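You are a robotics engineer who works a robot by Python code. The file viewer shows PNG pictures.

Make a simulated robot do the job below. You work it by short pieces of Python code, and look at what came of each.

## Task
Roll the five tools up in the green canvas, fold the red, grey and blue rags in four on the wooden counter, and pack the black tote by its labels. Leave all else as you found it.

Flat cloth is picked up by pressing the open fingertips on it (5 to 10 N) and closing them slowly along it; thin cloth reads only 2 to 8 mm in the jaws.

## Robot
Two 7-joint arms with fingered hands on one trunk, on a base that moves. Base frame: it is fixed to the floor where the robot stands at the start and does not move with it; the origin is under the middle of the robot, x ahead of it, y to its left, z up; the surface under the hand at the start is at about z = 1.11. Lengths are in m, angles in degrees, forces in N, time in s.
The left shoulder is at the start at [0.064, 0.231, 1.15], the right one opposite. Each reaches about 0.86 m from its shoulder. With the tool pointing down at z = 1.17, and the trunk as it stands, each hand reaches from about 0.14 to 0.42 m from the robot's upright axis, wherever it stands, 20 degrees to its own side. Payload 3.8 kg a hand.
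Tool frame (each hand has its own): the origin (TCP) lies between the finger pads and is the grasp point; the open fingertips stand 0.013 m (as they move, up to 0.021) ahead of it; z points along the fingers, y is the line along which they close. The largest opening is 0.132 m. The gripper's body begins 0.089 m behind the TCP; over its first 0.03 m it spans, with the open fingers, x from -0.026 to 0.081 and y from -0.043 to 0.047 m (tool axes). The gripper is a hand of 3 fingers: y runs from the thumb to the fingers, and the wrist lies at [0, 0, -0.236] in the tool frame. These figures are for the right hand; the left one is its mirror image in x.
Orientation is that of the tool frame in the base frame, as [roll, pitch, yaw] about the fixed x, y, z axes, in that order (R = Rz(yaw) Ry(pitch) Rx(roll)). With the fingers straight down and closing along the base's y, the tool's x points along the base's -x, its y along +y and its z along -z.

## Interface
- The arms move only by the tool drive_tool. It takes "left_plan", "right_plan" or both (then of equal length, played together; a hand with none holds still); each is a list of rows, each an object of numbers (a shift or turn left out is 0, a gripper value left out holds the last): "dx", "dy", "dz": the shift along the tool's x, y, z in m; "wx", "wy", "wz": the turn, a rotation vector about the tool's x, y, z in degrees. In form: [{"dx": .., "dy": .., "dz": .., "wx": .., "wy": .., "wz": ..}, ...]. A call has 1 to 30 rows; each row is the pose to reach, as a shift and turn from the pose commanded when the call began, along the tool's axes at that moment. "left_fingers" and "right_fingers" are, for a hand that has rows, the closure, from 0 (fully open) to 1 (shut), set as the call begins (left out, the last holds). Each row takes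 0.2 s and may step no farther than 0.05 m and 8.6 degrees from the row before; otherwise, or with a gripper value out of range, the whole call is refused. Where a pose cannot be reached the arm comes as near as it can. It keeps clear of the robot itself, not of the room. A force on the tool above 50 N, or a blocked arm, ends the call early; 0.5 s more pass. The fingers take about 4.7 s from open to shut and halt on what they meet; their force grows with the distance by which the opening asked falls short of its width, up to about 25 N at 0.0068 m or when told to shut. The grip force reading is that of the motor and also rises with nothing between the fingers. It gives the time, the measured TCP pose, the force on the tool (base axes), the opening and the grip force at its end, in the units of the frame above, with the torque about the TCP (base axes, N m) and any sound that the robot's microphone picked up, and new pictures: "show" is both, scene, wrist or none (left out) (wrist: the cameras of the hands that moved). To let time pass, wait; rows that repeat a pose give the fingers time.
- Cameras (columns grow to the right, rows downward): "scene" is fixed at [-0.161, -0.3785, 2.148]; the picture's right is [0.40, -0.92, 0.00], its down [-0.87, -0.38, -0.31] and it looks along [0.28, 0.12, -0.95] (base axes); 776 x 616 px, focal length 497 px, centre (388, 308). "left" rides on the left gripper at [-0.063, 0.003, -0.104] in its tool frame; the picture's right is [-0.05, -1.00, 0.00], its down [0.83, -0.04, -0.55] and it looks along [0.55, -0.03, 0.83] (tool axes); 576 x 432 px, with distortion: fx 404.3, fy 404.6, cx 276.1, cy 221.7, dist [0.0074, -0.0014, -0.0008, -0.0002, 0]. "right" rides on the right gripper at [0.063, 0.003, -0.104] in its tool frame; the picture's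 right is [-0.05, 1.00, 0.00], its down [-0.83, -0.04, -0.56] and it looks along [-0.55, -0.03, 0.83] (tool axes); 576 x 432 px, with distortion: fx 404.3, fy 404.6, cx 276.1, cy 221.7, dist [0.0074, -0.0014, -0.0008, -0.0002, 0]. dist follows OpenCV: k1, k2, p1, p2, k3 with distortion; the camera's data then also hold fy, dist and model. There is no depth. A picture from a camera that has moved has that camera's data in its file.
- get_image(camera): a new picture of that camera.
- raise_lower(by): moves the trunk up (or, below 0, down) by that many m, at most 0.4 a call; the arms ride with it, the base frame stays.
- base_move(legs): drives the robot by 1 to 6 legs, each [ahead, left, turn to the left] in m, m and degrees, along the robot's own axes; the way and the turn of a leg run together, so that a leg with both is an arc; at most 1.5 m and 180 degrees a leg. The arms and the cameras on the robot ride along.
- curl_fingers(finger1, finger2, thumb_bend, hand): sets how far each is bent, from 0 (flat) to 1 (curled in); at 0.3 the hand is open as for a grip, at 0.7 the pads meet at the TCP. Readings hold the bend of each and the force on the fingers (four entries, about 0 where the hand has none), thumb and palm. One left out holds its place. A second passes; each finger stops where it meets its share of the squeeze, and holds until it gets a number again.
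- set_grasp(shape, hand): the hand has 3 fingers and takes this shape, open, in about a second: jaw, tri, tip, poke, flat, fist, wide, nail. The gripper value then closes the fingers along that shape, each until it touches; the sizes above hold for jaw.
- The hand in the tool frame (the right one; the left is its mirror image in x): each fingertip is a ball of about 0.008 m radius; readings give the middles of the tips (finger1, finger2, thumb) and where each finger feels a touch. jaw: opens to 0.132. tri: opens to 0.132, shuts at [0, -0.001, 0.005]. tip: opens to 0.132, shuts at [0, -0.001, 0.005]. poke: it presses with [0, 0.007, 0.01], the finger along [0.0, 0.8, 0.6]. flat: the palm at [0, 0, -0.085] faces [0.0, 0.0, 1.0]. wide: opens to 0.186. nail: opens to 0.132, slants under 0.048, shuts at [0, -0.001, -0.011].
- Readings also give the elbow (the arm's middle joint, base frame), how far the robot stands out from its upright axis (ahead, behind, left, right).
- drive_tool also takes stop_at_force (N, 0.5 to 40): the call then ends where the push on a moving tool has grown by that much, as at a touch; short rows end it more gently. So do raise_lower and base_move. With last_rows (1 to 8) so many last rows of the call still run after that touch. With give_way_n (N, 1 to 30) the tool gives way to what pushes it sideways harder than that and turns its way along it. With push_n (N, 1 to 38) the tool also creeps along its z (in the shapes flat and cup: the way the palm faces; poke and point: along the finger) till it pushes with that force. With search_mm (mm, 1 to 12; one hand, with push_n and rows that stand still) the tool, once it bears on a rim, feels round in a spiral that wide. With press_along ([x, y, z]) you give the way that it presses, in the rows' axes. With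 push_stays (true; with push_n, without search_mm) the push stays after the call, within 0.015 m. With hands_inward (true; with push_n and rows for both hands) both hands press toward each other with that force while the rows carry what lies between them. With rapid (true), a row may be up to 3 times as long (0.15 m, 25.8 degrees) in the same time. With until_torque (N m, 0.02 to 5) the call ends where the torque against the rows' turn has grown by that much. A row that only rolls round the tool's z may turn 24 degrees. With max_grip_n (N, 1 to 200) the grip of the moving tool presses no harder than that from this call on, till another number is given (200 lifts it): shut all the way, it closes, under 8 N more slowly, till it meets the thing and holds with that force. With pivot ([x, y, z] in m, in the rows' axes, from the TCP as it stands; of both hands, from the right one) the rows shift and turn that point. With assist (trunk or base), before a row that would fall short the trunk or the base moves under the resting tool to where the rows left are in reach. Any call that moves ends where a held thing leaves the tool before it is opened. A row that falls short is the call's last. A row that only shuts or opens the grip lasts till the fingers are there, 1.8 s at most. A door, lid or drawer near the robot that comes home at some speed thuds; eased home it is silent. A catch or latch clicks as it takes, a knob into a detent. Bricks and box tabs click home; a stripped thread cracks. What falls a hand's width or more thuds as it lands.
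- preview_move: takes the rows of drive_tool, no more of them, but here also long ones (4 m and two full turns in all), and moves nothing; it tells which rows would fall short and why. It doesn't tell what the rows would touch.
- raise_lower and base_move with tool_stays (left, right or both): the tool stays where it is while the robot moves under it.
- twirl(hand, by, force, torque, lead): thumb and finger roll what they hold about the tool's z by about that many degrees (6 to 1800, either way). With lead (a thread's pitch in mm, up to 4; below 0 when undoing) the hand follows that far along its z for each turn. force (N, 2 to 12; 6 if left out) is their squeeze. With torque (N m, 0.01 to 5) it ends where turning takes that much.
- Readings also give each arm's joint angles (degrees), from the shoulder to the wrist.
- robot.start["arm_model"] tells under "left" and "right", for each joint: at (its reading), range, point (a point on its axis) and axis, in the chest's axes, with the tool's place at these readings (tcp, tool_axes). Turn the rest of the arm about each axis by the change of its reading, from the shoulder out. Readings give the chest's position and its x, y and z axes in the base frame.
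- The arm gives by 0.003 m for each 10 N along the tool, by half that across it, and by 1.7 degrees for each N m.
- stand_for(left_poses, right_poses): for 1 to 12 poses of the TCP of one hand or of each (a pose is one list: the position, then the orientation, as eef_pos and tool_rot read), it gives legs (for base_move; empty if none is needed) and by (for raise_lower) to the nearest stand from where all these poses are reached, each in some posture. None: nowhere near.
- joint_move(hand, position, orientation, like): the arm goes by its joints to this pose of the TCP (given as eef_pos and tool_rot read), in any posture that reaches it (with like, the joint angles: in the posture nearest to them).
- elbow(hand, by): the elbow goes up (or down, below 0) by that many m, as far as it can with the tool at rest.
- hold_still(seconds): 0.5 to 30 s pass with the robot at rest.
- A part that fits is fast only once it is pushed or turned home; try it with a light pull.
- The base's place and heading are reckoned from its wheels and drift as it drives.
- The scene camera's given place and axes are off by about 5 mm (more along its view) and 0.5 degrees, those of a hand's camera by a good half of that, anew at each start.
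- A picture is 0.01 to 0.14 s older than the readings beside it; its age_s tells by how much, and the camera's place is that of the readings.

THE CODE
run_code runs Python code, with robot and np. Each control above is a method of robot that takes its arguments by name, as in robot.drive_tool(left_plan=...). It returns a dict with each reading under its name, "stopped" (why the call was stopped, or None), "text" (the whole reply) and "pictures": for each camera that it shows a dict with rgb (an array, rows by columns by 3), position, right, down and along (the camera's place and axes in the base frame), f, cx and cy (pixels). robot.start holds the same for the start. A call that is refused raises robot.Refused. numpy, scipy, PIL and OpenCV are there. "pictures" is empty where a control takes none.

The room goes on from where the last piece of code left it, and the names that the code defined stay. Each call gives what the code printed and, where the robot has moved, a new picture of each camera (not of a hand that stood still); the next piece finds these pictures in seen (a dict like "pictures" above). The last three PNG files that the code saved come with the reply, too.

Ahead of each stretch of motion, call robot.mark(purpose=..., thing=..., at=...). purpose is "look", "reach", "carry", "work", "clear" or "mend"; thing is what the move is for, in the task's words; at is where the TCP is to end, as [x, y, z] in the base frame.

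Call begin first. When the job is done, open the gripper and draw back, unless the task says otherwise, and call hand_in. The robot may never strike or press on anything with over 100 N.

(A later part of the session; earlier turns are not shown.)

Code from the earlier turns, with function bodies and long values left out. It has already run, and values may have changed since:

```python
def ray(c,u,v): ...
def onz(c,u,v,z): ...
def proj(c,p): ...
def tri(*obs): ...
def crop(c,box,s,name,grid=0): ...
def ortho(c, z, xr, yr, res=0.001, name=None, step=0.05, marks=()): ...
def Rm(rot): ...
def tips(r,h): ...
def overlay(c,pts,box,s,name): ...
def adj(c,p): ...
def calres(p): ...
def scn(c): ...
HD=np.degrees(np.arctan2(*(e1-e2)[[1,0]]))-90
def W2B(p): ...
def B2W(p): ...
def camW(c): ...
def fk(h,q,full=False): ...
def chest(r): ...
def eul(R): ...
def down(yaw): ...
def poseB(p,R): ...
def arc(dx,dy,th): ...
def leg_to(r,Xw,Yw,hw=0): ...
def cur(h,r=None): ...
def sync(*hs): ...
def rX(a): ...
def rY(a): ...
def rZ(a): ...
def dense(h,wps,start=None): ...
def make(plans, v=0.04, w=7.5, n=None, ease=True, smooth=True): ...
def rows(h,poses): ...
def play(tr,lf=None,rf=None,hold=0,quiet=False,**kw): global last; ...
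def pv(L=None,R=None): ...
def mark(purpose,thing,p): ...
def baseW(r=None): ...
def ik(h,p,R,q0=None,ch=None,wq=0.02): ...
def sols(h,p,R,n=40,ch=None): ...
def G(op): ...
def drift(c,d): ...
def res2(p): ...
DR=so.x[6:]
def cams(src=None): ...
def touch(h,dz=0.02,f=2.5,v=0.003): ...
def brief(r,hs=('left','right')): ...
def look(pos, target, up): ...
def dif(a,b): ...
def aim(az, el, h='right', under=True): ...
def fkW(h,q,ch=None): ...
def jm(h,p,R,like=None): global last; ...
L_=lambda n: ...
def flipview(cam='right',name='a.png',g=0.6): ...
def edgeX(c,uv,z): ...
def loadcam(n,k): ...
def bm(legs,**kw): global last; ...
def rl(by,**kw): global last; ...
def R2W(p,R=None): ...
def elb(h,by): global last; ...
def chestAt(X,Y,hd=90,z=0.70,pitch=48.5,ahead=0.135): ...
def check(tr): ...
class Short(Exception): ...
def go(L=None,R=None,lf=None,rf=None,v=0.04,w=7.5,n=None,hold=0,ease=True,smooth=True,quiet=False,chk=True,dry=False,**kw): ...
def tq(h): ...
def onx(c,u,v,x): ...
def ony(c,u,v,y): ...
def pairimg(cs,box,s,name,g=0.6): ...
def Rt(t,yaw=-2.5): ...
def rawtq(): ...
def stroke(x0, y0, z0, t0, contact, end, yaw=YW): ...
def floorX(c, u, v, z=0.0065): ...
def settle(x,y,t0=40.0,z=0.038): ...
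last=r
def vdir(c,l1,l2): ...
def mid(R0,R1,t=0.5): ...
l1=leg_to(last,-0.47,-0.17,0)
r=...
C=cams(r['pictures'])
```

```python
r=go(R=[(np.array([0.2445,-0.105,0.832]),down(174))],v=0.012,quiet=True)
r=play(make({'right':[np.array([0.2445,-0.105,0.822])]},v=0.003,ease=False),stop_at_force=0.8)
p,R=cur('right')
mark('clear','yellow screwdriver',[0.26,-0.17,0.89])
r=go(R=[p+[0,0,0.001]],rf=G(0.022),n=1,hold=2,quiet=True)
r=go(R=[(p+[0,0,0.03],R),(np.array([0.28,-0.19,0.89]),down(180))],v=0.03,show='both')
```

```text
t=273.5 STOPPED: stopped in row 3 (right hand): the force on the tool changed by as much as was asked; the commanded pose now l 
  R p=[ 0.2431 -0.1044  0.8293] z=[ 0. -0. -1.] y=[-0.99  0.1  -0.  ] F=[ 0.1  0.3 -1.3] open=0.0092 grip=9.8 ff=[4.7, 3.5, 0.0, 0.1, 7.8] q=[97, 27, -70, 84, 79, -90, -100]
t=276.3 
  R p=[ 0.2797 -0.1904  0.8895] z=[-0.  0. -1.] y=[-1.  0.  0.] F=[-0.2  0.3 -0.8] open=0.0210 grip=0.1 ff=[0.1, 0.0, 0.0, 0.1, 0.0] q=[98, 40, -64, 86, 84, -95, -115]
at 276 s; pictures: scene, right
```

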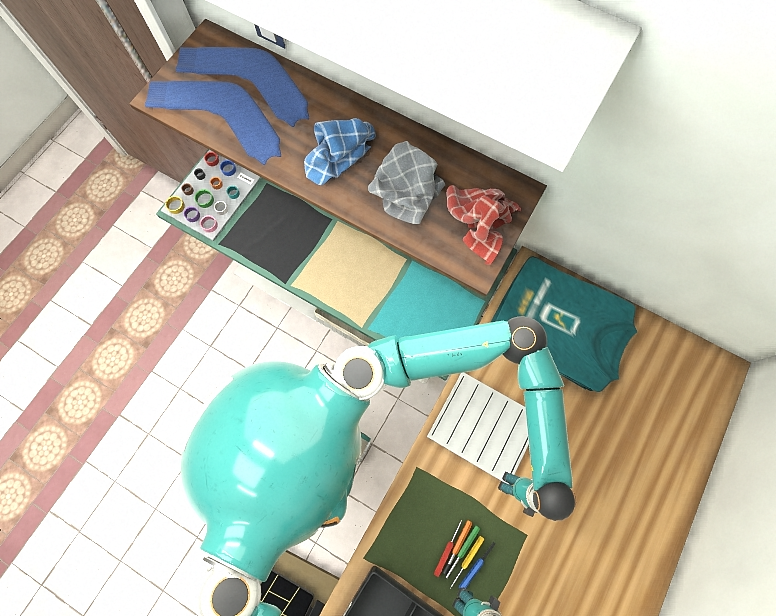

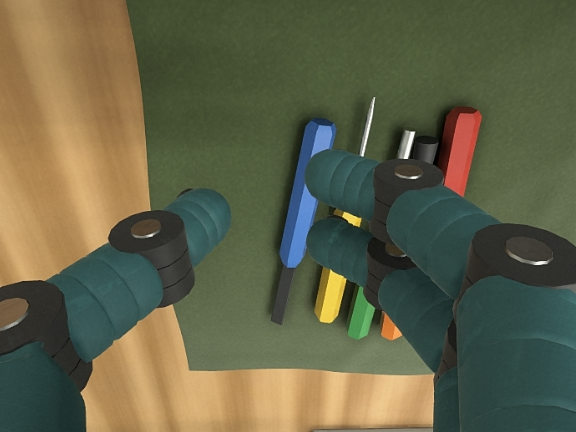

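```python
C=cams()
lp=robot.get_image(camera='left'); C['left']=camW(lp['pictures']['left'])
ortho(C['right'],0.802,(0.15,0.38),(-0.26,0.03),0.0005,'a.png',step=0.02)
ortho(C['left'],0.802,(0.15,0.38),(-0.26,0.03),0.0005,'b.png',step=0.02)
_=ortho(C['scene'],0.805,(0.0,0.38),(-0.26,0.03),0.0006,'c.png',step=0.02)
```

```text
at 276 s; pictures: a.png, b.png, c.png
```

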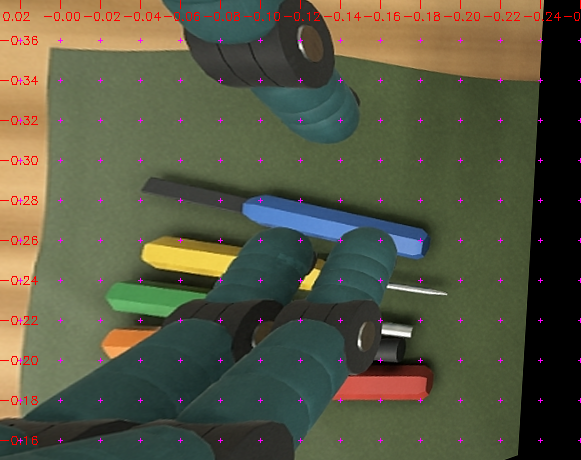

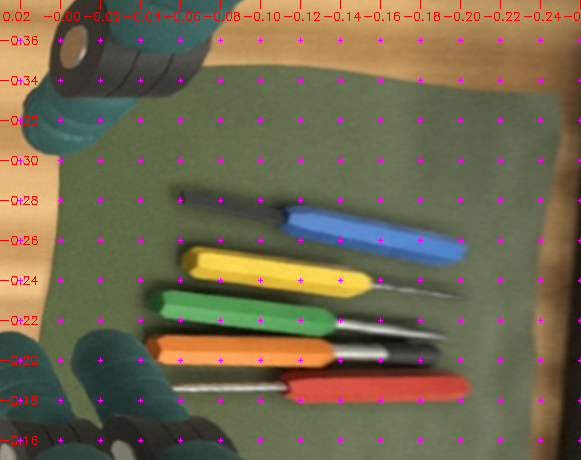

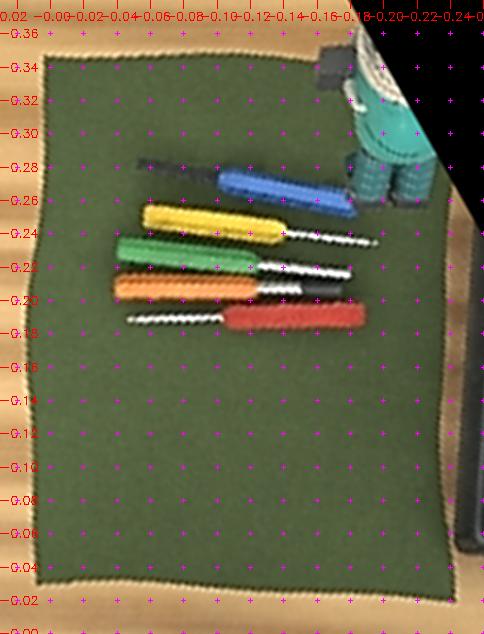

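```python
mark('reach','far edge of the green canvas',[0.311,-0.208,0.815])
YA=177
PL=np.array([0.315,-0.028,0.818]); PR=np.array([0.311,-0.208,0.818])
r=go(L=[(PL+[-0.004,0.01,0.04],down(YA)),(PL,down(YA))],R=[(PR+[-0.003,0,0.035],down(YA)),(PR,down(YA))],lf=G(0.04),rf=G(0.04),v=0.03,show='wrist')
```

```text
t=278.2 
  L p=[ 0.3153 -0.0275  0.818 ] z=[ 0.  0. -1.] y=[-1.    0.05 -0.  ] F=[ 0.4 -0.1  0.3] open=0.0405 grip=0.1 ff=[0.1, 0.0, 0.0, 0.1, 0.0] q=[104, 45, -88, 81, -87, 75, 56]
  R p=[ 0.3107 -0.2083  0.8181] z=[-0. -0. -1.] y=[-1.    0.05  0.  ] F=[-0.2  0.2 -1.1] open=0.0390 grip=0.1 ff=[0.0, 0.0, 0.1, 0.1, 0.0] q=[94, 37, -68, 76, 80, -88, -120]
at 278 s; pictures: scene, right, left
```

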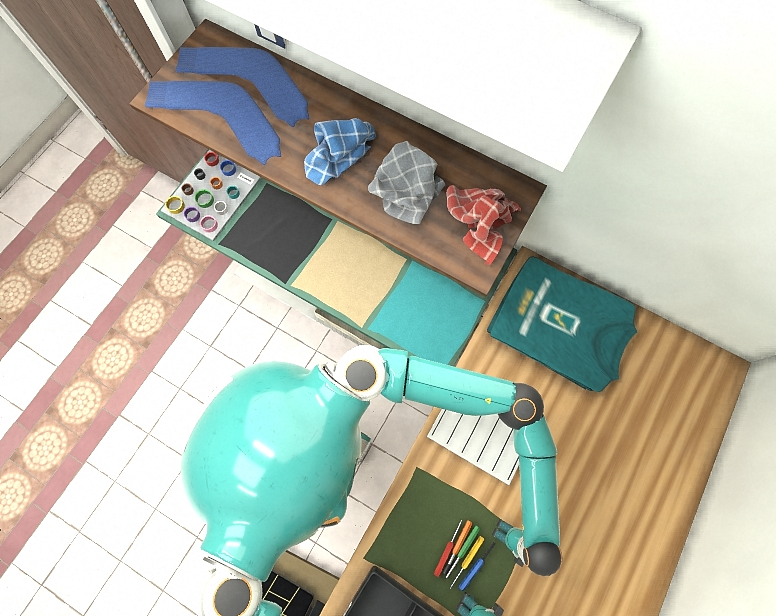

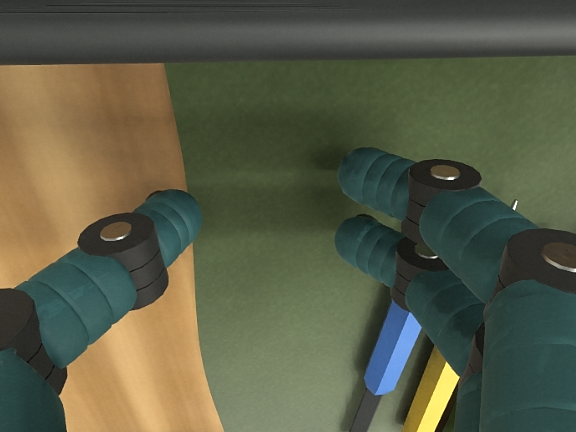

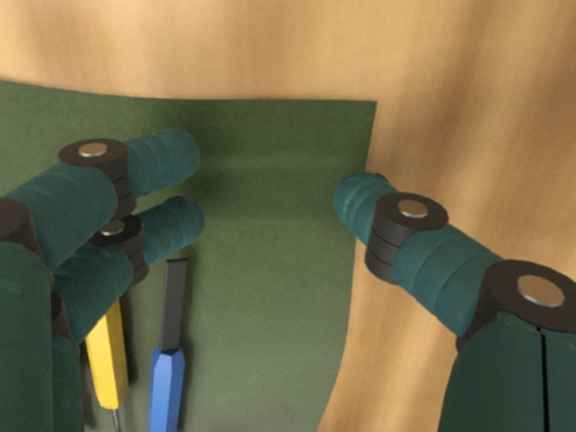

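```python
C=cams(r['pictures'])
print(onz(C['right'],190,230,0.802),onz(C['left'],359,215,0.802))
for h in('left','right'):
    p,R=cur(h); print(h,[(p+R@np.array(t)).round(4) for t in r[h+'_fingertips']])
mark('work','far edge of the green canvas',[0.303,-0.21,0.813])
PL=np.array([0.3105,-0.027,0.8155]); PR=np.array([0.3025,-0.21,0.8155])
r=go(L=[PL],R=[PR],n=2,quiet=True)
r=go(L=[None],R=[None],n=1,hold=4,push_n=7,show='wrist')
```

```text
[ 0.3437 -0.1905  0.802 ] [ 0.345  -0.0416  0.802 ]
left [array([ 0.288 , -0.0143,  0.813 ]), array([ 0.2871, -0.0386,  0.8136]), array([ 0.344 , -0.0288,  0.8138])]
right [array([ 0.2826, -0.2185,  0.8137]), array([ 0.2839, -0.1947,  0.8123]), array([ 0.3402, -0.2099,  0.814 ])]
t=280.4 
  L p=[ 0.3104 -0.0265  0.813 ] z=[ 0.  0. -1.] y=[-1.    0.05 -0.  ] F=[-0.1  0.9  9.2] open=0.0403 grip=0.0 ff=[0.1, 0.0, 0.0, 0.1, 0.0] q=[103, 46, -88, 82, -87, 74, 56]
  R p=[ 0.3023 -0.2101  0.8106] z=[ 0. -0. -1.] y=[-1.    0.05 -0.  ] F=[-1.  -1.2  8.8] open=0.0405 grip=0.0 ff=[0.0, 0.0, 0.1, 0.0, 0.1] q=[92, 38, -68, 79, 79, -87, -119]
at 280 s; pictures: scene, right, left
```

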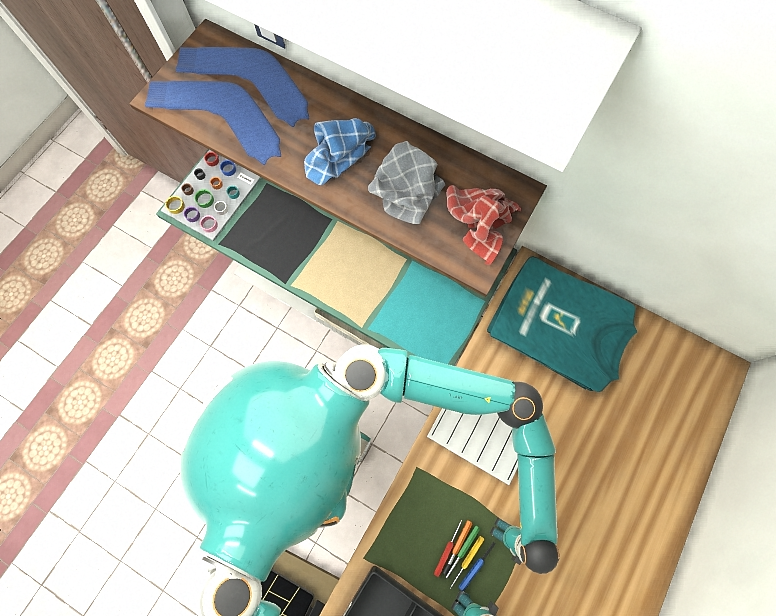

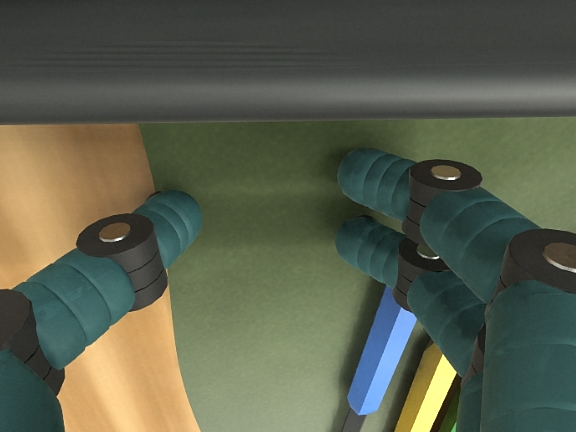

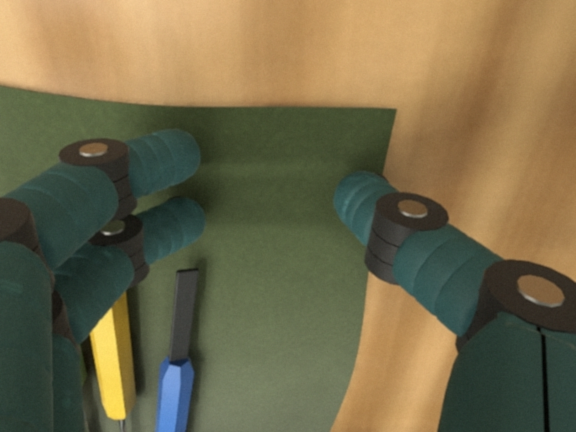

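```python
r=go(L=[None],R=[None],lf=1.0,rf=1.0,n=1,hold=7,push_n=7,max_grip_n=200,show='wrist')
```

```text
t=284.6 
  L p=[ 0.311  -0.0285  0.813 ] z=[ 0.01 -0.   -1.  ] y=[-1.    0.05 -0.01] F=[-0.5 -1.8  6.8] open=0.0000 grip=24.6 ff=[0.0, 0.0, 0.1, 0.0, 0.0] q=[103, 46, -88, 82, -87, 74, 56]
  R p=[ 0.3031 -0.2086  0.8106] z=[ 0.01  0.   -1.  ] y=[-1.    0.05 -0.01] F=[0.2 1.6 7. ] open=0.0000 grip=25.2 ff=[0.0, 0.1, 0.0, 0.0, 0.1] q=[92, 38, -68, 79, 79, -87, -119]
at 285 s; pictures: scene, right, left
```

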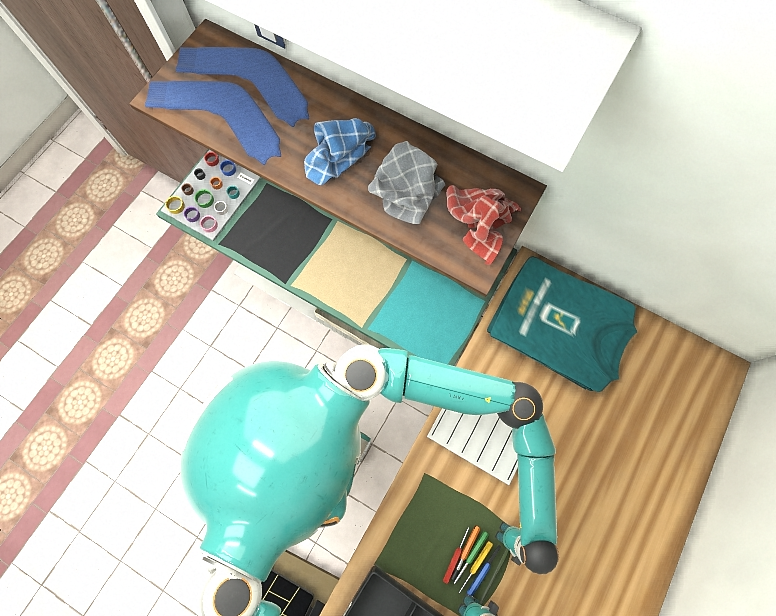

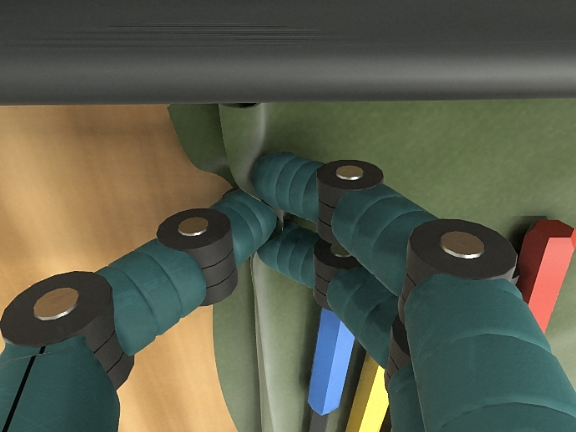

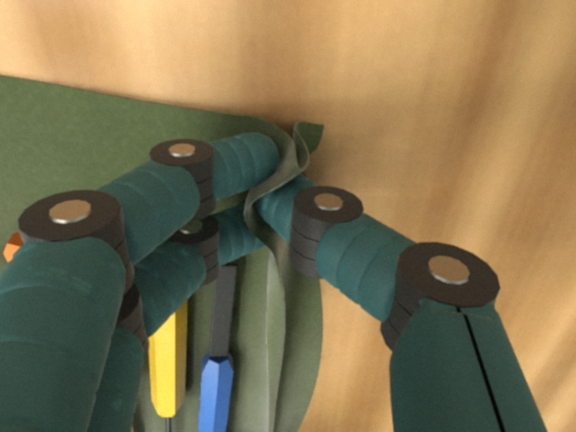

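```python
def LN(a,yaw=177): # lean: wrist toward the robot by a degrees
    return rZ(yaw-180)@rY(-a)@down(180)
print(LN(30)[:,2])
mark('work','green canvas, edge over the tools',[0.25,-0.21,0.857])
def both(x,z,a,yl=-0.027,yr=-0.21,dxr=-0.006,dzr=-0.002): return (np.array([x,yl,z]),LN(a)),(np.array([x+dxr,yr,z+dzr]),LN(a))
W_=[both(0.307,0.828,3),both(0.29,0.848,12),both(0.258,0.858,22)]
r=go(L=[w[0] for w in W_],R=[w[1] for w in W_],v=0.008,show='wrist')
```

```text
[ 0.4993 -0.0262 -0.866 ]
t=287.3 
  L p=[ 0.2575 -0.0283  0.8543] z=[ 0.37 -0.02 -0.93] y=[-0.93  0.05 -0.37] F=[ 0.  -5.2  0. ] open=0.0000 grip=25.5 ff=[0.1, 0.0, 0.0, 0.1, 0.0] q=[107, 57, -91, 118, -115, 70, 89]
  R p=[ 0.2513 -0.2093  0.8509] z=[ 0.37 -0.01 -0.93] y=[-0.93  0.05 -0.37] F=[ 0.5  4.9 -1.2] open=0.0000 grip=25.2 ff=[0.0, 0.0, 0.0, 0.1, 0.1] q=[91, 48, -70, 115, 58, -88, -92]
at 287 s; pictures: scene, right, left
```

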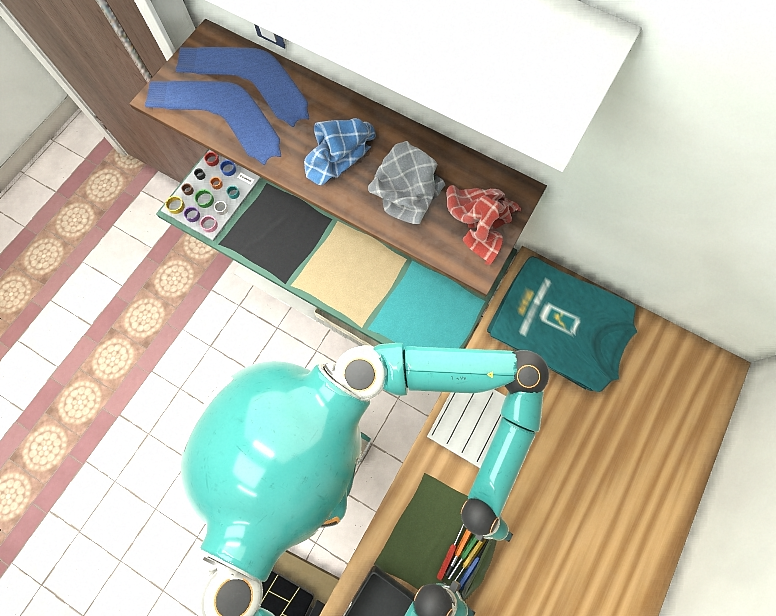

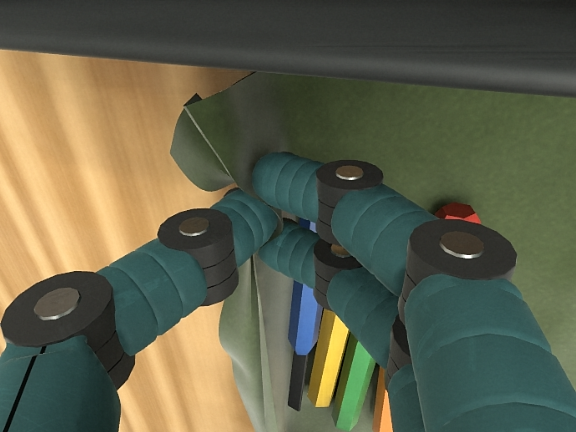

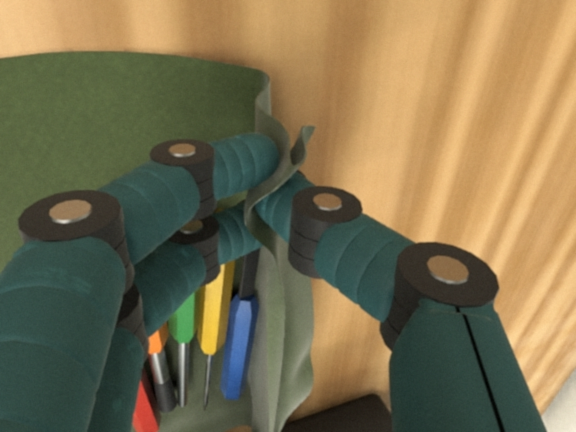

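```python
print(last['time_s']); sync()
C=cams()
ortho(C['scene'],0.808,(0.0,0.38),(-0.26,0.03),0.0006,'a.png',step=0.02)
ortho(C['left'],0.808,(0.12,0.33),(-0.26,0.03),0.0005,'b.png',step=0.02)
_=ortho(C['right'],0.808,(0.12,0.33),(-0.26,0.03),0.0005,'c.png',step=0.02)
print(cur('left'),cur('right'))
```

```text
287.3
(array([ 0.2575, -0.0283,  0.8543]), array([[-0.0581, -0.9257,  0.3739],
       [-0.9983,  0.0532, -0.0234],
       [ 0.0017, -0.3746, -0.9272]])) (array([ 0.2513, -0.2093,  0.8509]), array([[-0.0494, -0.926 ,  0.3744],
       [-0.9988,  0.0477, -0.0137],
       [-0.0052, -0.3746, -0.9272]]))
at 287 s; pictures: a.png, b.png, c.png
```

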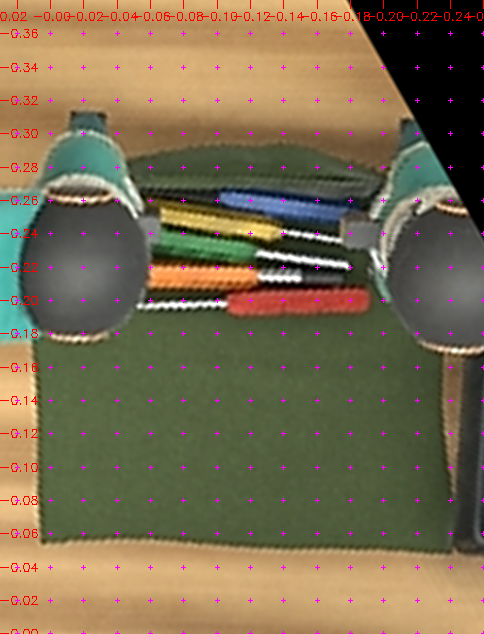

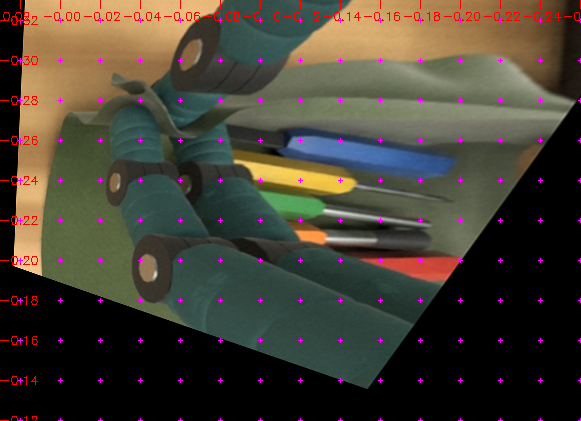

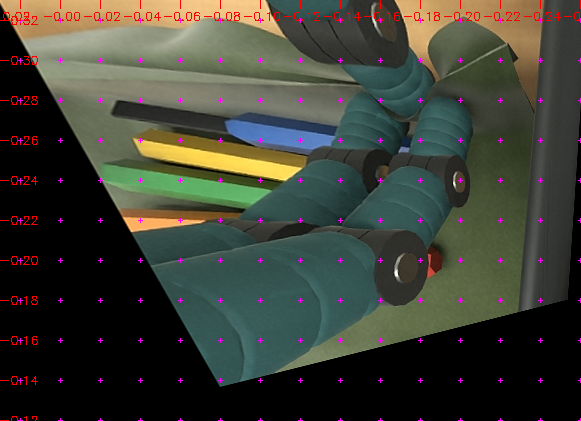

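```python
mark('work','green canvas, edge over the tools',[0.166,-0.208,0.828])
def both(x,z,a,yl=-0.0285,yr=-0.208,dxr=-0.004,dzr=-0.002): return (np.array([x,yl,z]),LN(a)),(np.array([x+dxr,yr,z+dzr]),LN(a))
W_=[both(0.225,0.852,28),both(0.195,0.843,32),both(0.172,0.831,34)]
r=go(L=[w[0] for w in W_],R=[w[1] for w in W_],v=0.008,show='wrist')
```

```text
t=290.2 
  L p=[ 0.172  -0.0278  0.8305] z=[ 0.56 -0.03 -0.83] y=[-0.83  0.05 -0.56] F=[-0.2 -5.4  0.1] open=0.0000 grip=24.8 ff=[0.0, 0.0, 0.0, 0.0, 0.1] q=[100, 54, -97, 140, -142, 86, 115]
  R p=[ 0.1682 -0.2075  0.8291] z=[ 0.56 -0.03 -0.83] y=[-0.83  0.04 -0.56] F=[ 0.1  4.6 -1.6] open=0.0000 grip=24.6 ff=[0.0, 0.1, 0.0, 0.1, 0.0] q=[86, 45, -80, 135, 37, -100, -72]
at 290 s; pictures: scene, right, left
```

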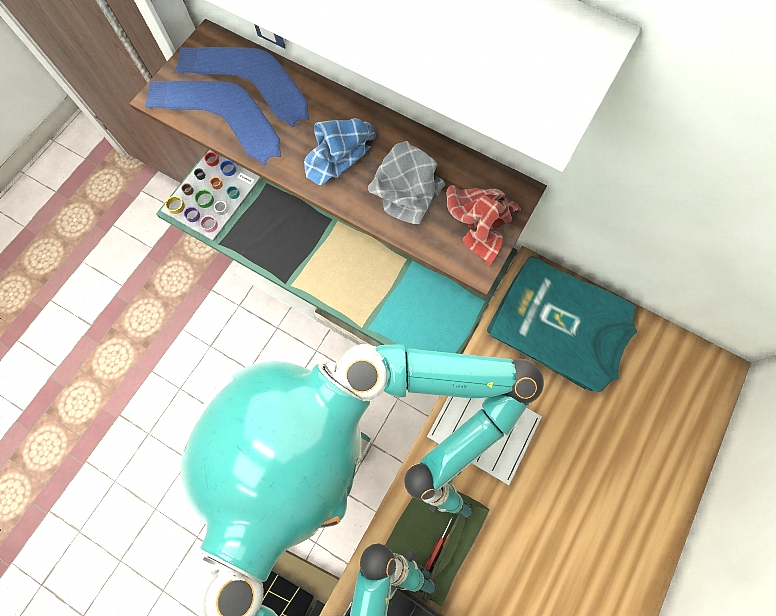

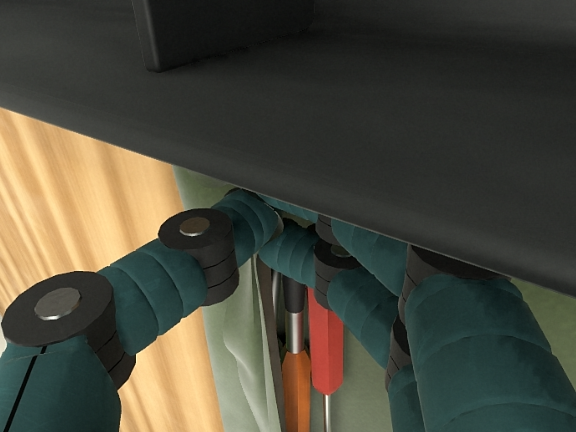

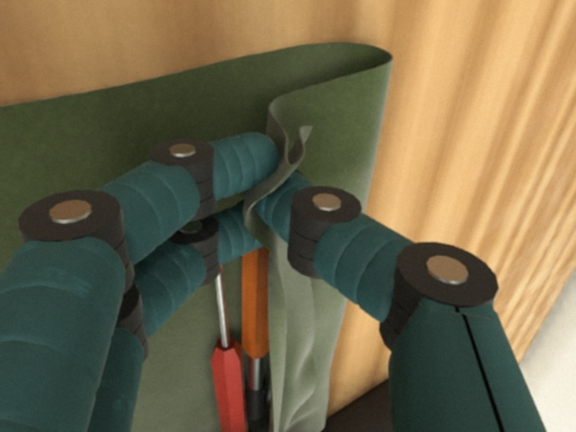

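```python
C=cams()
ortho(C['scene'],0.812,(0.0,0.30),(-0.26,0.03),0.0005,'a.png',step=0.02)
ortho(C['left'],0.808,(0.08,0.28),(-0.26,0.03),0.0005,'b.png',step=0.02)
print(C['right']['position'],C['left']['position'])
```

```text
[ 0.104  -0.2666  0.9142] [0.1148 0.0381 0.9151]
at 290 s; pictures: a.png, b.png
```

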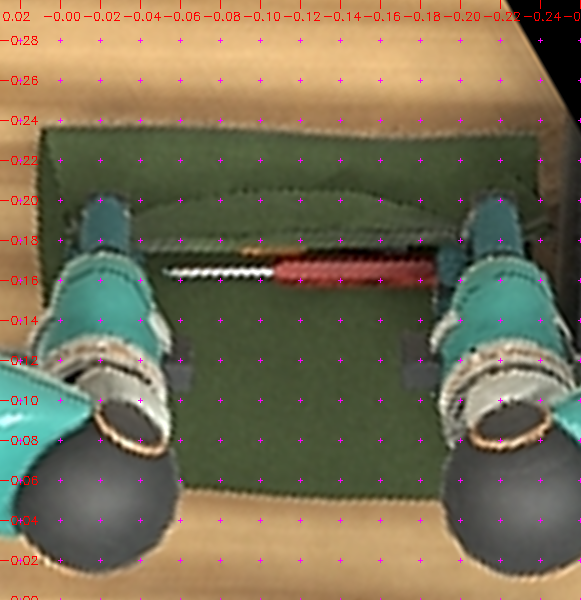

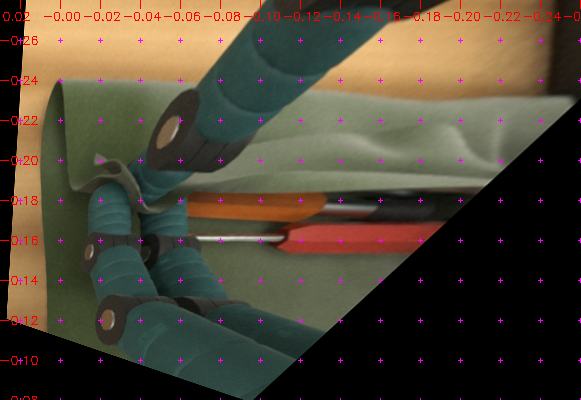

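```python
W_=[both(0.163,0.832,34)]
r=go(L=[w[0] for w in W_],R=[w[1] for w in W_],v=0.005,quiet=True)
mark('clear','green canvas',[0.14,-0.2,0.89])
W_=[both(0.161,0.835,33)]
r=go(L=[w[0] for w in W_],R=[w[1] for w in W_],lf=G(0.022),rf=G(0.022),n=2,hold=3,quiet=True)
W_=[both(0.135,0.862,25),both(0.15,0.895,5,yl=-0.02,yr=-0.205)]
r=go(L=[w[0] for w in W_],R=[w[1] for w in W_],v=0.015,show='wrist')
```

```text
t=294.6 
  L p=[ 0.1497 -0.018   0.8946] z=[ 0.09 -0.   -1.  ] y=[-0.99  0.05 -0.09] F=[ 0.3 -0.1  0.1] open=0.0220 grip=0.1 ff=[0.0, 0.0, 0.1, 0.0, 0.0] q=[109, 62, -84, 128, -92, 78, 89]
  R p=[ 0.1459 -0.2062  0.8925] z=[ 0.09 -0.01 -1.  ] y=[-0.99  0.05 -0.09] F=[-0.   0.2 -1.2] open=0.0232 grip=0.0 ff=[0.0, 0.0, 0.0, 0.0, 0.0] q=[94, 50, -65, 123, 82, -96, -85]
at 295 s; pictures: scene, right, left
```

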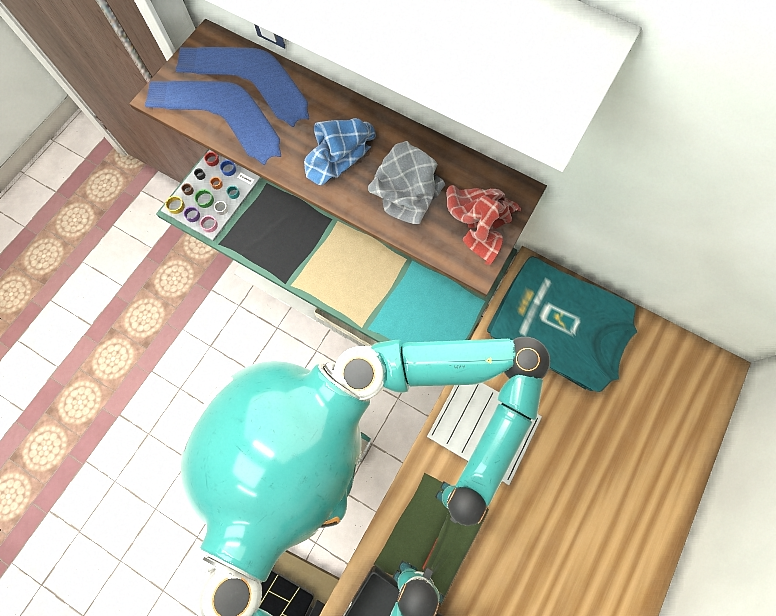

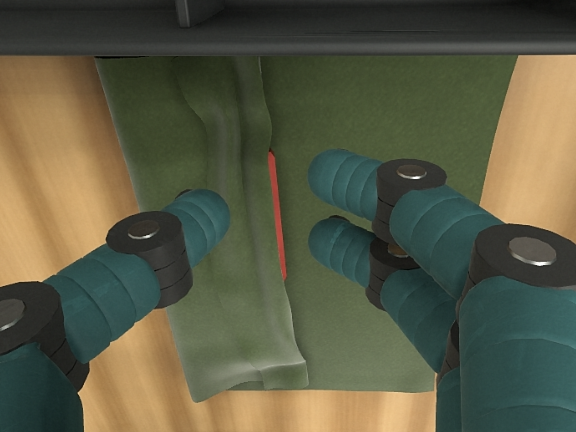

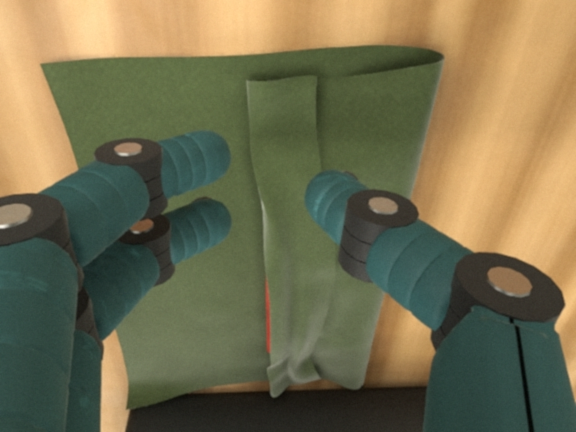

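```python
C=cams()
ortho(C['scene'],0.815,(0.0,0.30),(-0.26,0.03),0.0005,'a.png',step=0.02)
ortho(C['left'],0.815,(0.03,0.28),(-0.26,0.03),0.0005,'b.png',step=0.02)
_=ortho(C['right'],0.815,(0.03,0.28),(-0.26,0.03),0.0005,'c.png',step=0.02)
```

```text
at 295 s; pictures: a.png, b.png, c.png
```

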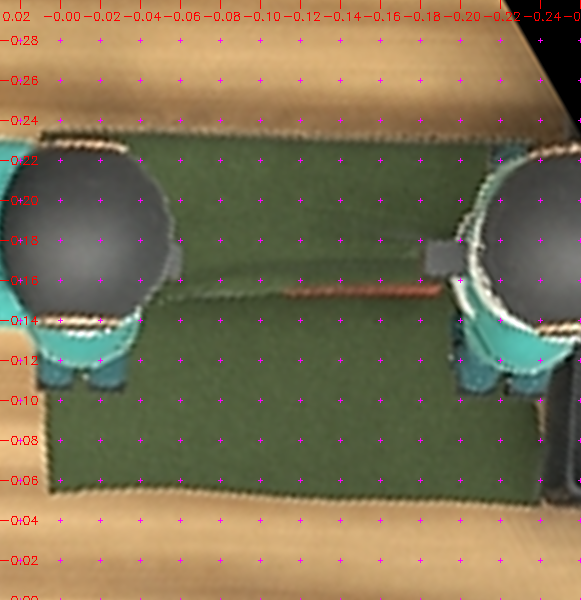

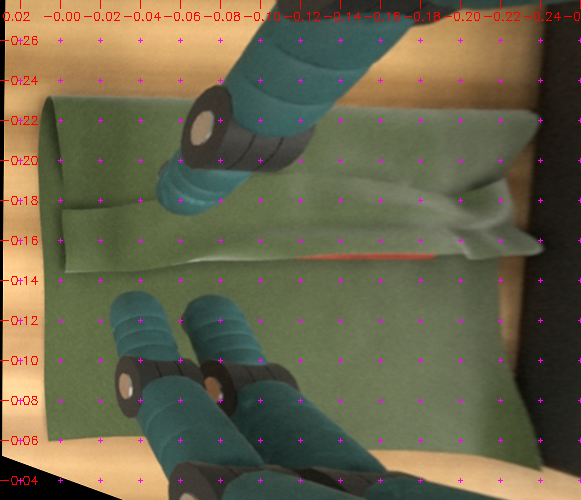

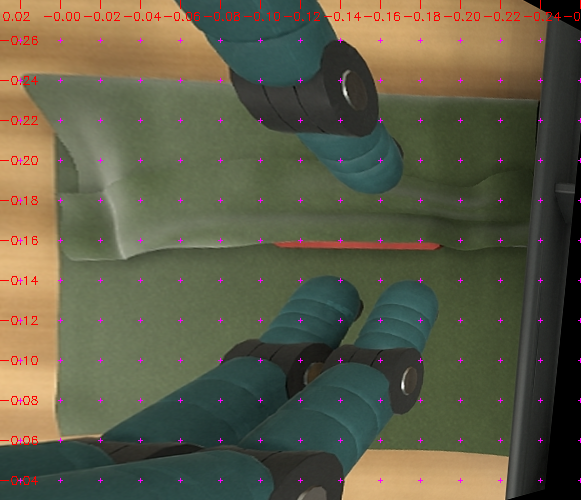

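```python
def RB(a,s,side=5,yaw=178.5): return rZ(yaw-180)@rY(-a)@rX(-s*side)@down(180)
def BB(x,z,a,yc=-0.120,half=0.052,side=5,dxr=0.002,dzr=-0.002,yaw=178.5):
    return (np.array([x,yc+half,z]),RB(a,1,side,yaw)),(np.array([x+dxr,yc-half,z+dzr]),RB(a,-1,side,yaw))
def go2(W_,**kw): return go(L=[w[0] for w in W_],R=[w[1] for w in W_],**kw)
go2([BB(0.19,0.86,0),BB(0.19,0.8175,0)],dry=True)
for x in(0.22,0.26,0.30):
    for a in(-30,-20,-10,50,60,70):
        print(x,a,end=' ')
        import io,contextlib
        f=io.StringIO()
        with contextlib.redirect_stdout(f): ok=go2([BB(0.19,0.86,0),BB(x,0.83,0,yc=-0.08),BB(x,0.828,a,yc=-0.08)],dry=True)
        print(ok, '' if ok else f.getvalue()[:260].replace('\n',' '))
```

```text
dry True 5
0.22 -30 True 
0.22 -20 True 
0.22 -10 True 
0.22 50 True 
0.22 60 True 
0.22 70 False PREVIEW (14 rows): left hand would fall short: row 12, 13, 14 (row 12: joint 3, 5, 7 at its end (1 is at the shoulder); short by 0.001 m and 3.0 degrees; another posture of the arm reaches the last pose; with assist the robot looks for a place from which the r
0.26 -30 True 
0.26 -20 True 
0.26 -10 True 
0.26 50 True 
0.26 60 False PREVIEW (14 rows): left hand would fall short: row 13, 14 (row 13: joint 3, 5 at its end (1 is at the shoulder); short by 0.002 m and 3.0 degrees; another posture of the arm reaches the last pose; with assist the robot looks for a place from which the rows are
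0.26 70 False PREVIEW (15 rows): left hand would fall short: row 13, 14, 15 (row 13: joint 3, 5 at its end (1 is at the shoulder); short by 0.002 m and 7.0 degrees; another posture of the arm reaches the last pose; with assist the robot looks for a place from which the rows
0.3 -30 False PREVIEW (11 rows): right hand would fall short: row 11 (row 11: the arm is stretched; short by 0.002 m and 5.0 degrees; the last pose is in reach with the trunk moved by -0.05 m; with assist the robot looks for a place from which the rows are in reach) dry Fal
0.3 -20 True 
0.3 -10 True 
0.3 50 True 
0.3 60 False PREVIEW (15 rows): left hand would fall short: row 14, 15 (row 14: joint 5 at its end (1 is at the shoulder); short by 0.0 m and 5.0 degrees; another posture of the arm reaches the last pose; with assist the robot looks for a place from which the rows are in r
0.3 70 False PREVIEW (17 rows): left hand would fall short: row 14, 15, 16, 17 (row 14: joint 5 at its end (1 is at the shoulder); short by 0.0 m and 3.0 degrees; another posture of the arm reaches the last pose; with assist the robot looks for a place from which the rows
at 295 s; pictures: scene
```

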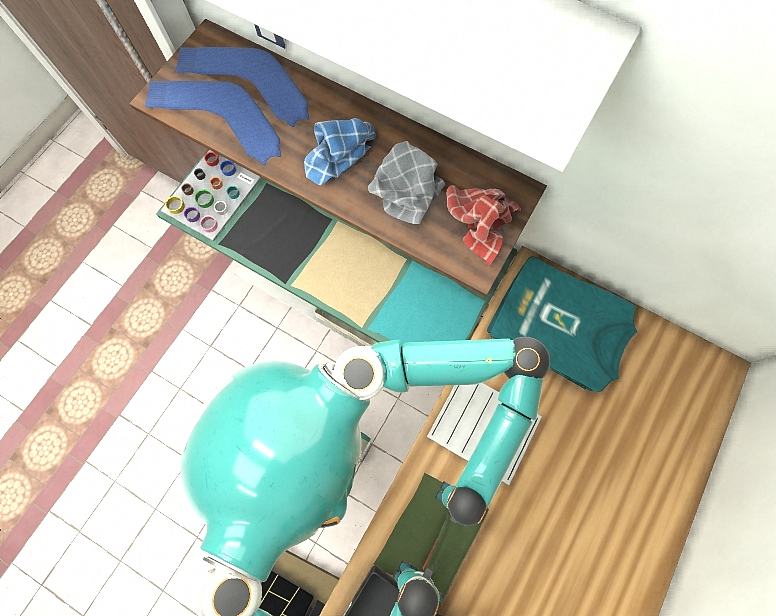

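```python
mark('reach','bundle of tools in the green canvas',[0.192,-0.172,0.816])
r=go2([BB(0.175,0.885,0,half=0.07,side=3),BB(0.19,0.86,0)],lf=G(0.098),rf=G(0.098),v=0.008,quiet=True)
r=go2([BB(0.19,0.832,0)],v=0.012,hold=1,show='wrist')
C=cams(r['pictures'])
for h in('left','right'):
    p,R=cur(h); T=[(p+R@np.array(t)).round(4) for t in r[h+'_fingertips']]; print(h,T)
    ortho(C[h],0.810,(0.1,0.28),(-0.26,0.03),0.0005,h+'.png',step=0.02,marks=T)
```

```text
t=298.6 
  L p=[ 0.1898 -0.0651  0.8312] z=[-0.   -0.08 -1.  ] y=[-1.    0.02 -0.  ] F=[0.3 0.2 0.3] open=0.0968 grip=0.0 ff=[0.0, 0.0, 0.1, 0.0, 0.0] q=[103, 52, -86, 111, -92, 72, 82]
  R p=[ 0.1915 -0.1745  0.8294] z=[ 0.    0.08 -1.  ] y=[-1.    0.03  0.  ] F=[ 0.   0.5 -1. ] open=0.0953 grip=0.1 ff=[0.1, 0.0, 0.1, 0.0, 0.1] q=[89, 43, -67, 107, 79, -88, -98]
left [array([ 0.1344, -0.0525,  0.8243]), array([ 0.1324, -0.0767,  0.8272]), array([ 0.2476, -0.067 ,  0.8277])]
right [array([ 0.1334, -0.1844,  0.8223]), array([ 0.1345, -0.16  ,  0.8248]), array([ 0.2486, -0.176 ,  0.8255])]
at 299 s; pictures: scene, right, left, left.png, right.png
```

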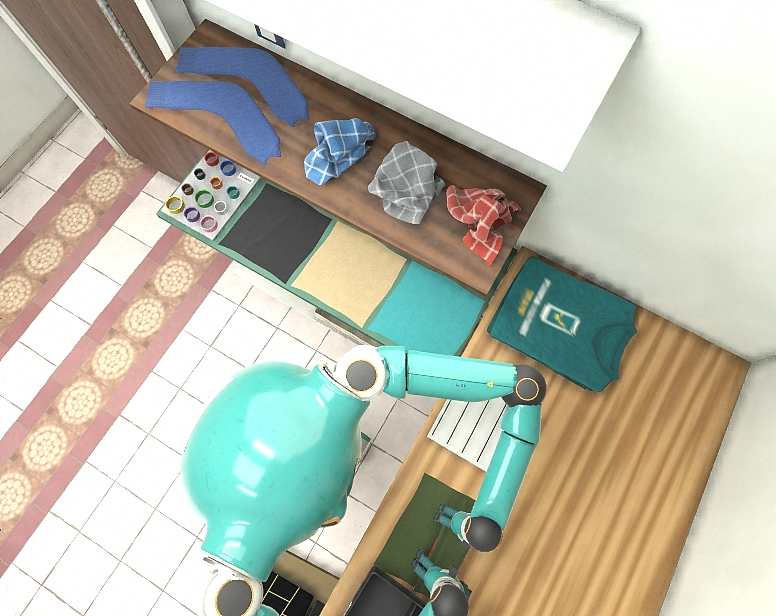

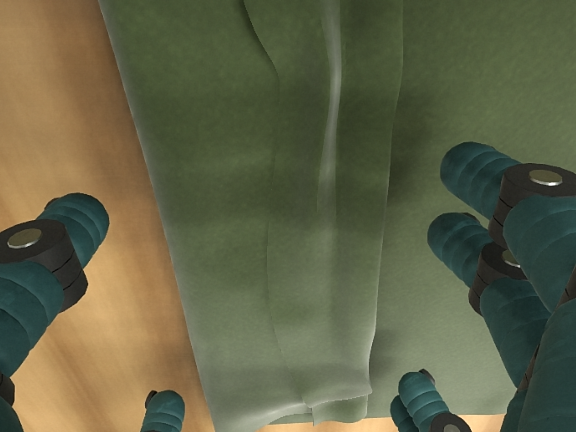

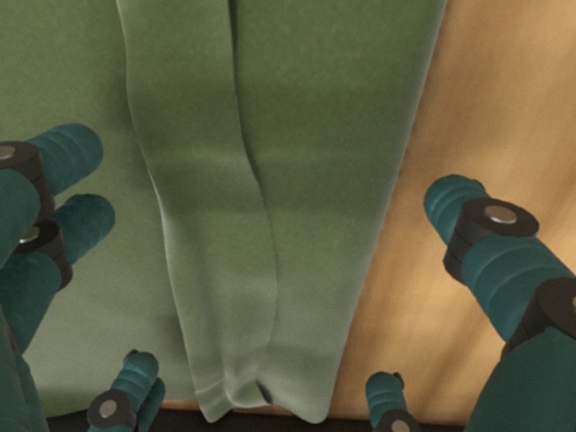

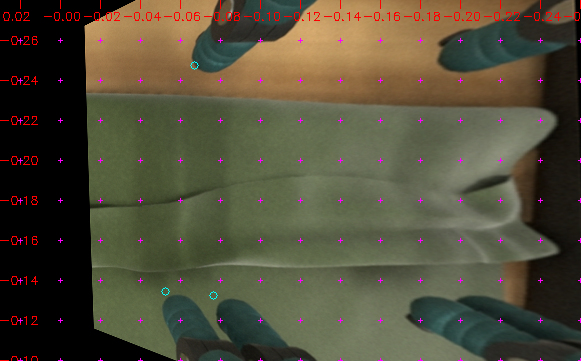

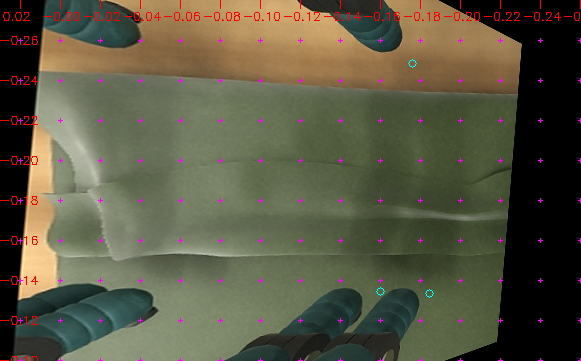

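```python
mark('work','tools in the green canvas: tuck and tighten',[0.213,-0.172,0.817])
r=go2([BB(0.19,0.8192,0)],v=0.006,quiet=True); brief(r)
r=go2([BB(0.212,0.8192,0)],lf=G(0.036),rf=G(0.036),n=10,ease=False,hold=2,max_grip_n=15,show='wrist')
```

```text
t=299.8 
  L p=[ 0.1895 -0.0652  0.818 ] z=[-0.   -0.08 -1.  ] y=[-1.    0.02 -0.  ] F=[0.3 0.  0.2] open=0.0968 grip=0.1 ff=[0.0, 0.0, 0.1, 0.0, 0.1] q=[102, 52, -87, 111, -94, 71, 82]
  R p=[ 0.1915 -0.1745  0.8165] z=[ 0.    0.07 -1.  ] y=[-1.    0.03  0.  ] F=[-0.1  0.5 -1.5] open=0.0953 grip=0.1 ff=[0.0, 0.0, 0.0, 0.0, 0.0] q=[88, 43, -68, 107, 78, -87, -99]
t=302.4 
  L p=[ 0.2121 -0.0642  0.8212] z=[ 0.   -0.08 -1.  ] y=[-1.    0.02 -0.  ] F=[-1.1  2.4  5.9] open=0.0437 grip=14.9 ff=[8.9, 8.6, 0.0, 0.0, 10.4] q=[102, 51, -86, 106, -92, 71, 78]
  R p=[ 0.2137 -0.1731  0.8201] z=[ 0.01  0.08 -1.  ] y=[-1.    0.03 -0.  ] F=[-0.6  0.3  6.6] open=0.0600 grip=5.2 ff=[5.3, 3.0, 0.1, 0.1, 2.1] q=[89, 42, -67, 102, 78, -86, -103]
at 303 s; pictures: scene, right, left
```

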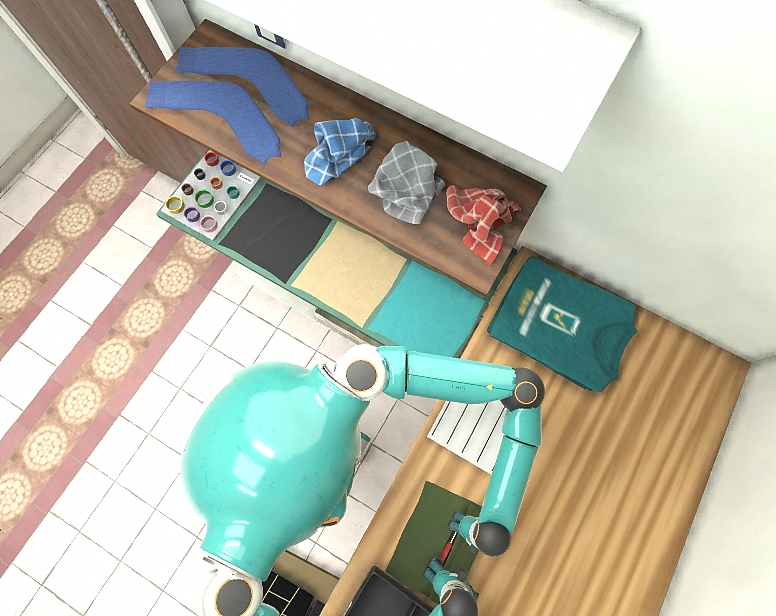

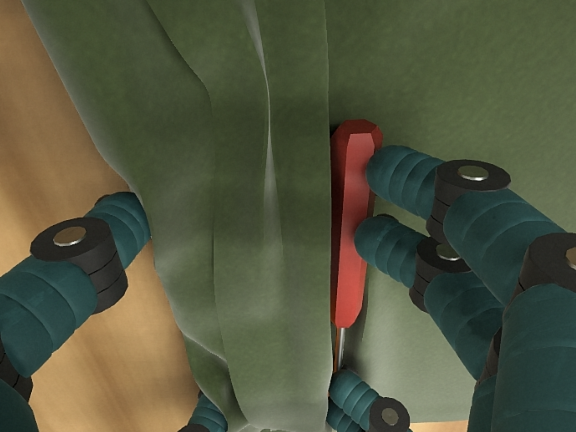

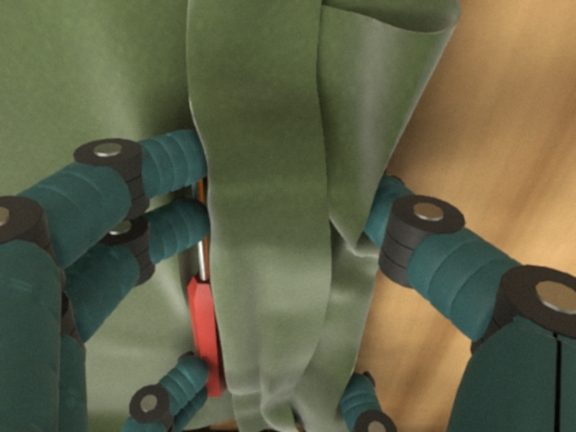

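```python
C=cams()
for h in('left','right'):
    p,R=cur(h); T=[(p+R@np.array(t)).round(4) for t in last[h+'_fingertips']]; print(h,T)
    ortho(C[h],0.812,(0.1,0.30),(-0.26,0.03),0.0005,h+'.png',step=0.02,marks=T)
_=ortho(C['scene'],0.81,(0.0,0.30),(-0.26,0.03),0.0005,'a.png',step=0.02)
print(last['text'])
```

```text
left [array([ 0.1873, -0.0522,  0.8143]), array([ 0.1857, -0.0754,  0.8173]), array([ 0.245 , -0.0656,  0.8182])]
right [array([ 0.1771, -0.1837,  0.8134]), array([ 0.1797, -0.1598,  0.8158]), array([ 0.2563, -0.1737,  0.8158])]
time_s: 302.4
left_eef_pos: [-0.2387, -0.633, 0.8212]
left_tool_rot: [-179.8, -4.6, 172.0]
left_wrist_force: [2.5, 0.8, 5.9]
left_mean force: [2.46, 0.85, 6.2]
left_wrist_torque: [-0.03, 0.02, -0.07]
left_opening: 0.0437
left_finger_force: 14.9
left_shape: jaw
left_bend: [0.6, 0.59, 0.54]
left_finger forces: [8.9, 8.6, 0.0, 0.0, 10.4, 0.0]
left_fingertips: [[-0.0119, 0.025, 0.0059], [0.0115, 0.0261, 0.0047], [0.0005, -0.0329, 0.0032]]
left_touch: [[-0.0094, 0.0227, 0.0126], [0.0072, 0.0258, 0.0138], [-0.0028, -0.0373, 0.0129]]
left_joint angles: [102.0, 50.8, -86.1, 106.0, -92.1, 71.1, 77.6]
left_elbow: [0.0649, -0.5859, 1.1319]
right_eef_pos: [-0.3471, -0.6218, 0.8201]
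right_tool_rot: [-179.8, 4.5, 171.7]
right_wrist_force: [0.4, 0.6, 6.6]
right_mean force: [0.31, 0.79, 5.48]
right_wrist_torque: [-0.09, 0.1, 0.04]
right_opening: 0.06
right_finger_force: 5.2
right_shape: jaw
right_bend: [0.53, 0.54, 0.5]
right_finger forces: [5.3, 3.0, 0.1, 0.1, 2.1, 0.0]
right_fingertips: [[0.012, 0.0363, 0.0056], [-0.012, 0.0344, 0.0051], [-0.0002, -0.0426, 0.0045]]
right_touch: [[0.0125, 0.0311, 0.0096], [-0.011, 0.0304, 0.0102], [0.0013, -0.039, 0.0099]]
right_joint angles: [89.1, 42.0, -67.3, 101.7, 78.2, -86.4, -102.6]
right_elbow: [-0.6331, -0.486, 1.0581]
left joints allow a turn about the tool's z of: [250.0, -90.0]
right joints allow a turn about the tool's z of: [280.0, -70.0]
trunk travel left (down, up): [-0.422, 0.059]
robot x, y, heading: [-0.2443, -0.1664, -98.1]
stands out: [0.53, 0.28, 0.43, 0.4]
chest position: [-0.2472, -0.1938, 1.1245]
chest axes: [[-0.1327, -0.9269, -0.3512], [0.9899, -0.1417, -0.0002], [-0.0496, -0.3477, 0.9363]]
at 303 s; pictures: left.png, right.png, a.png
```

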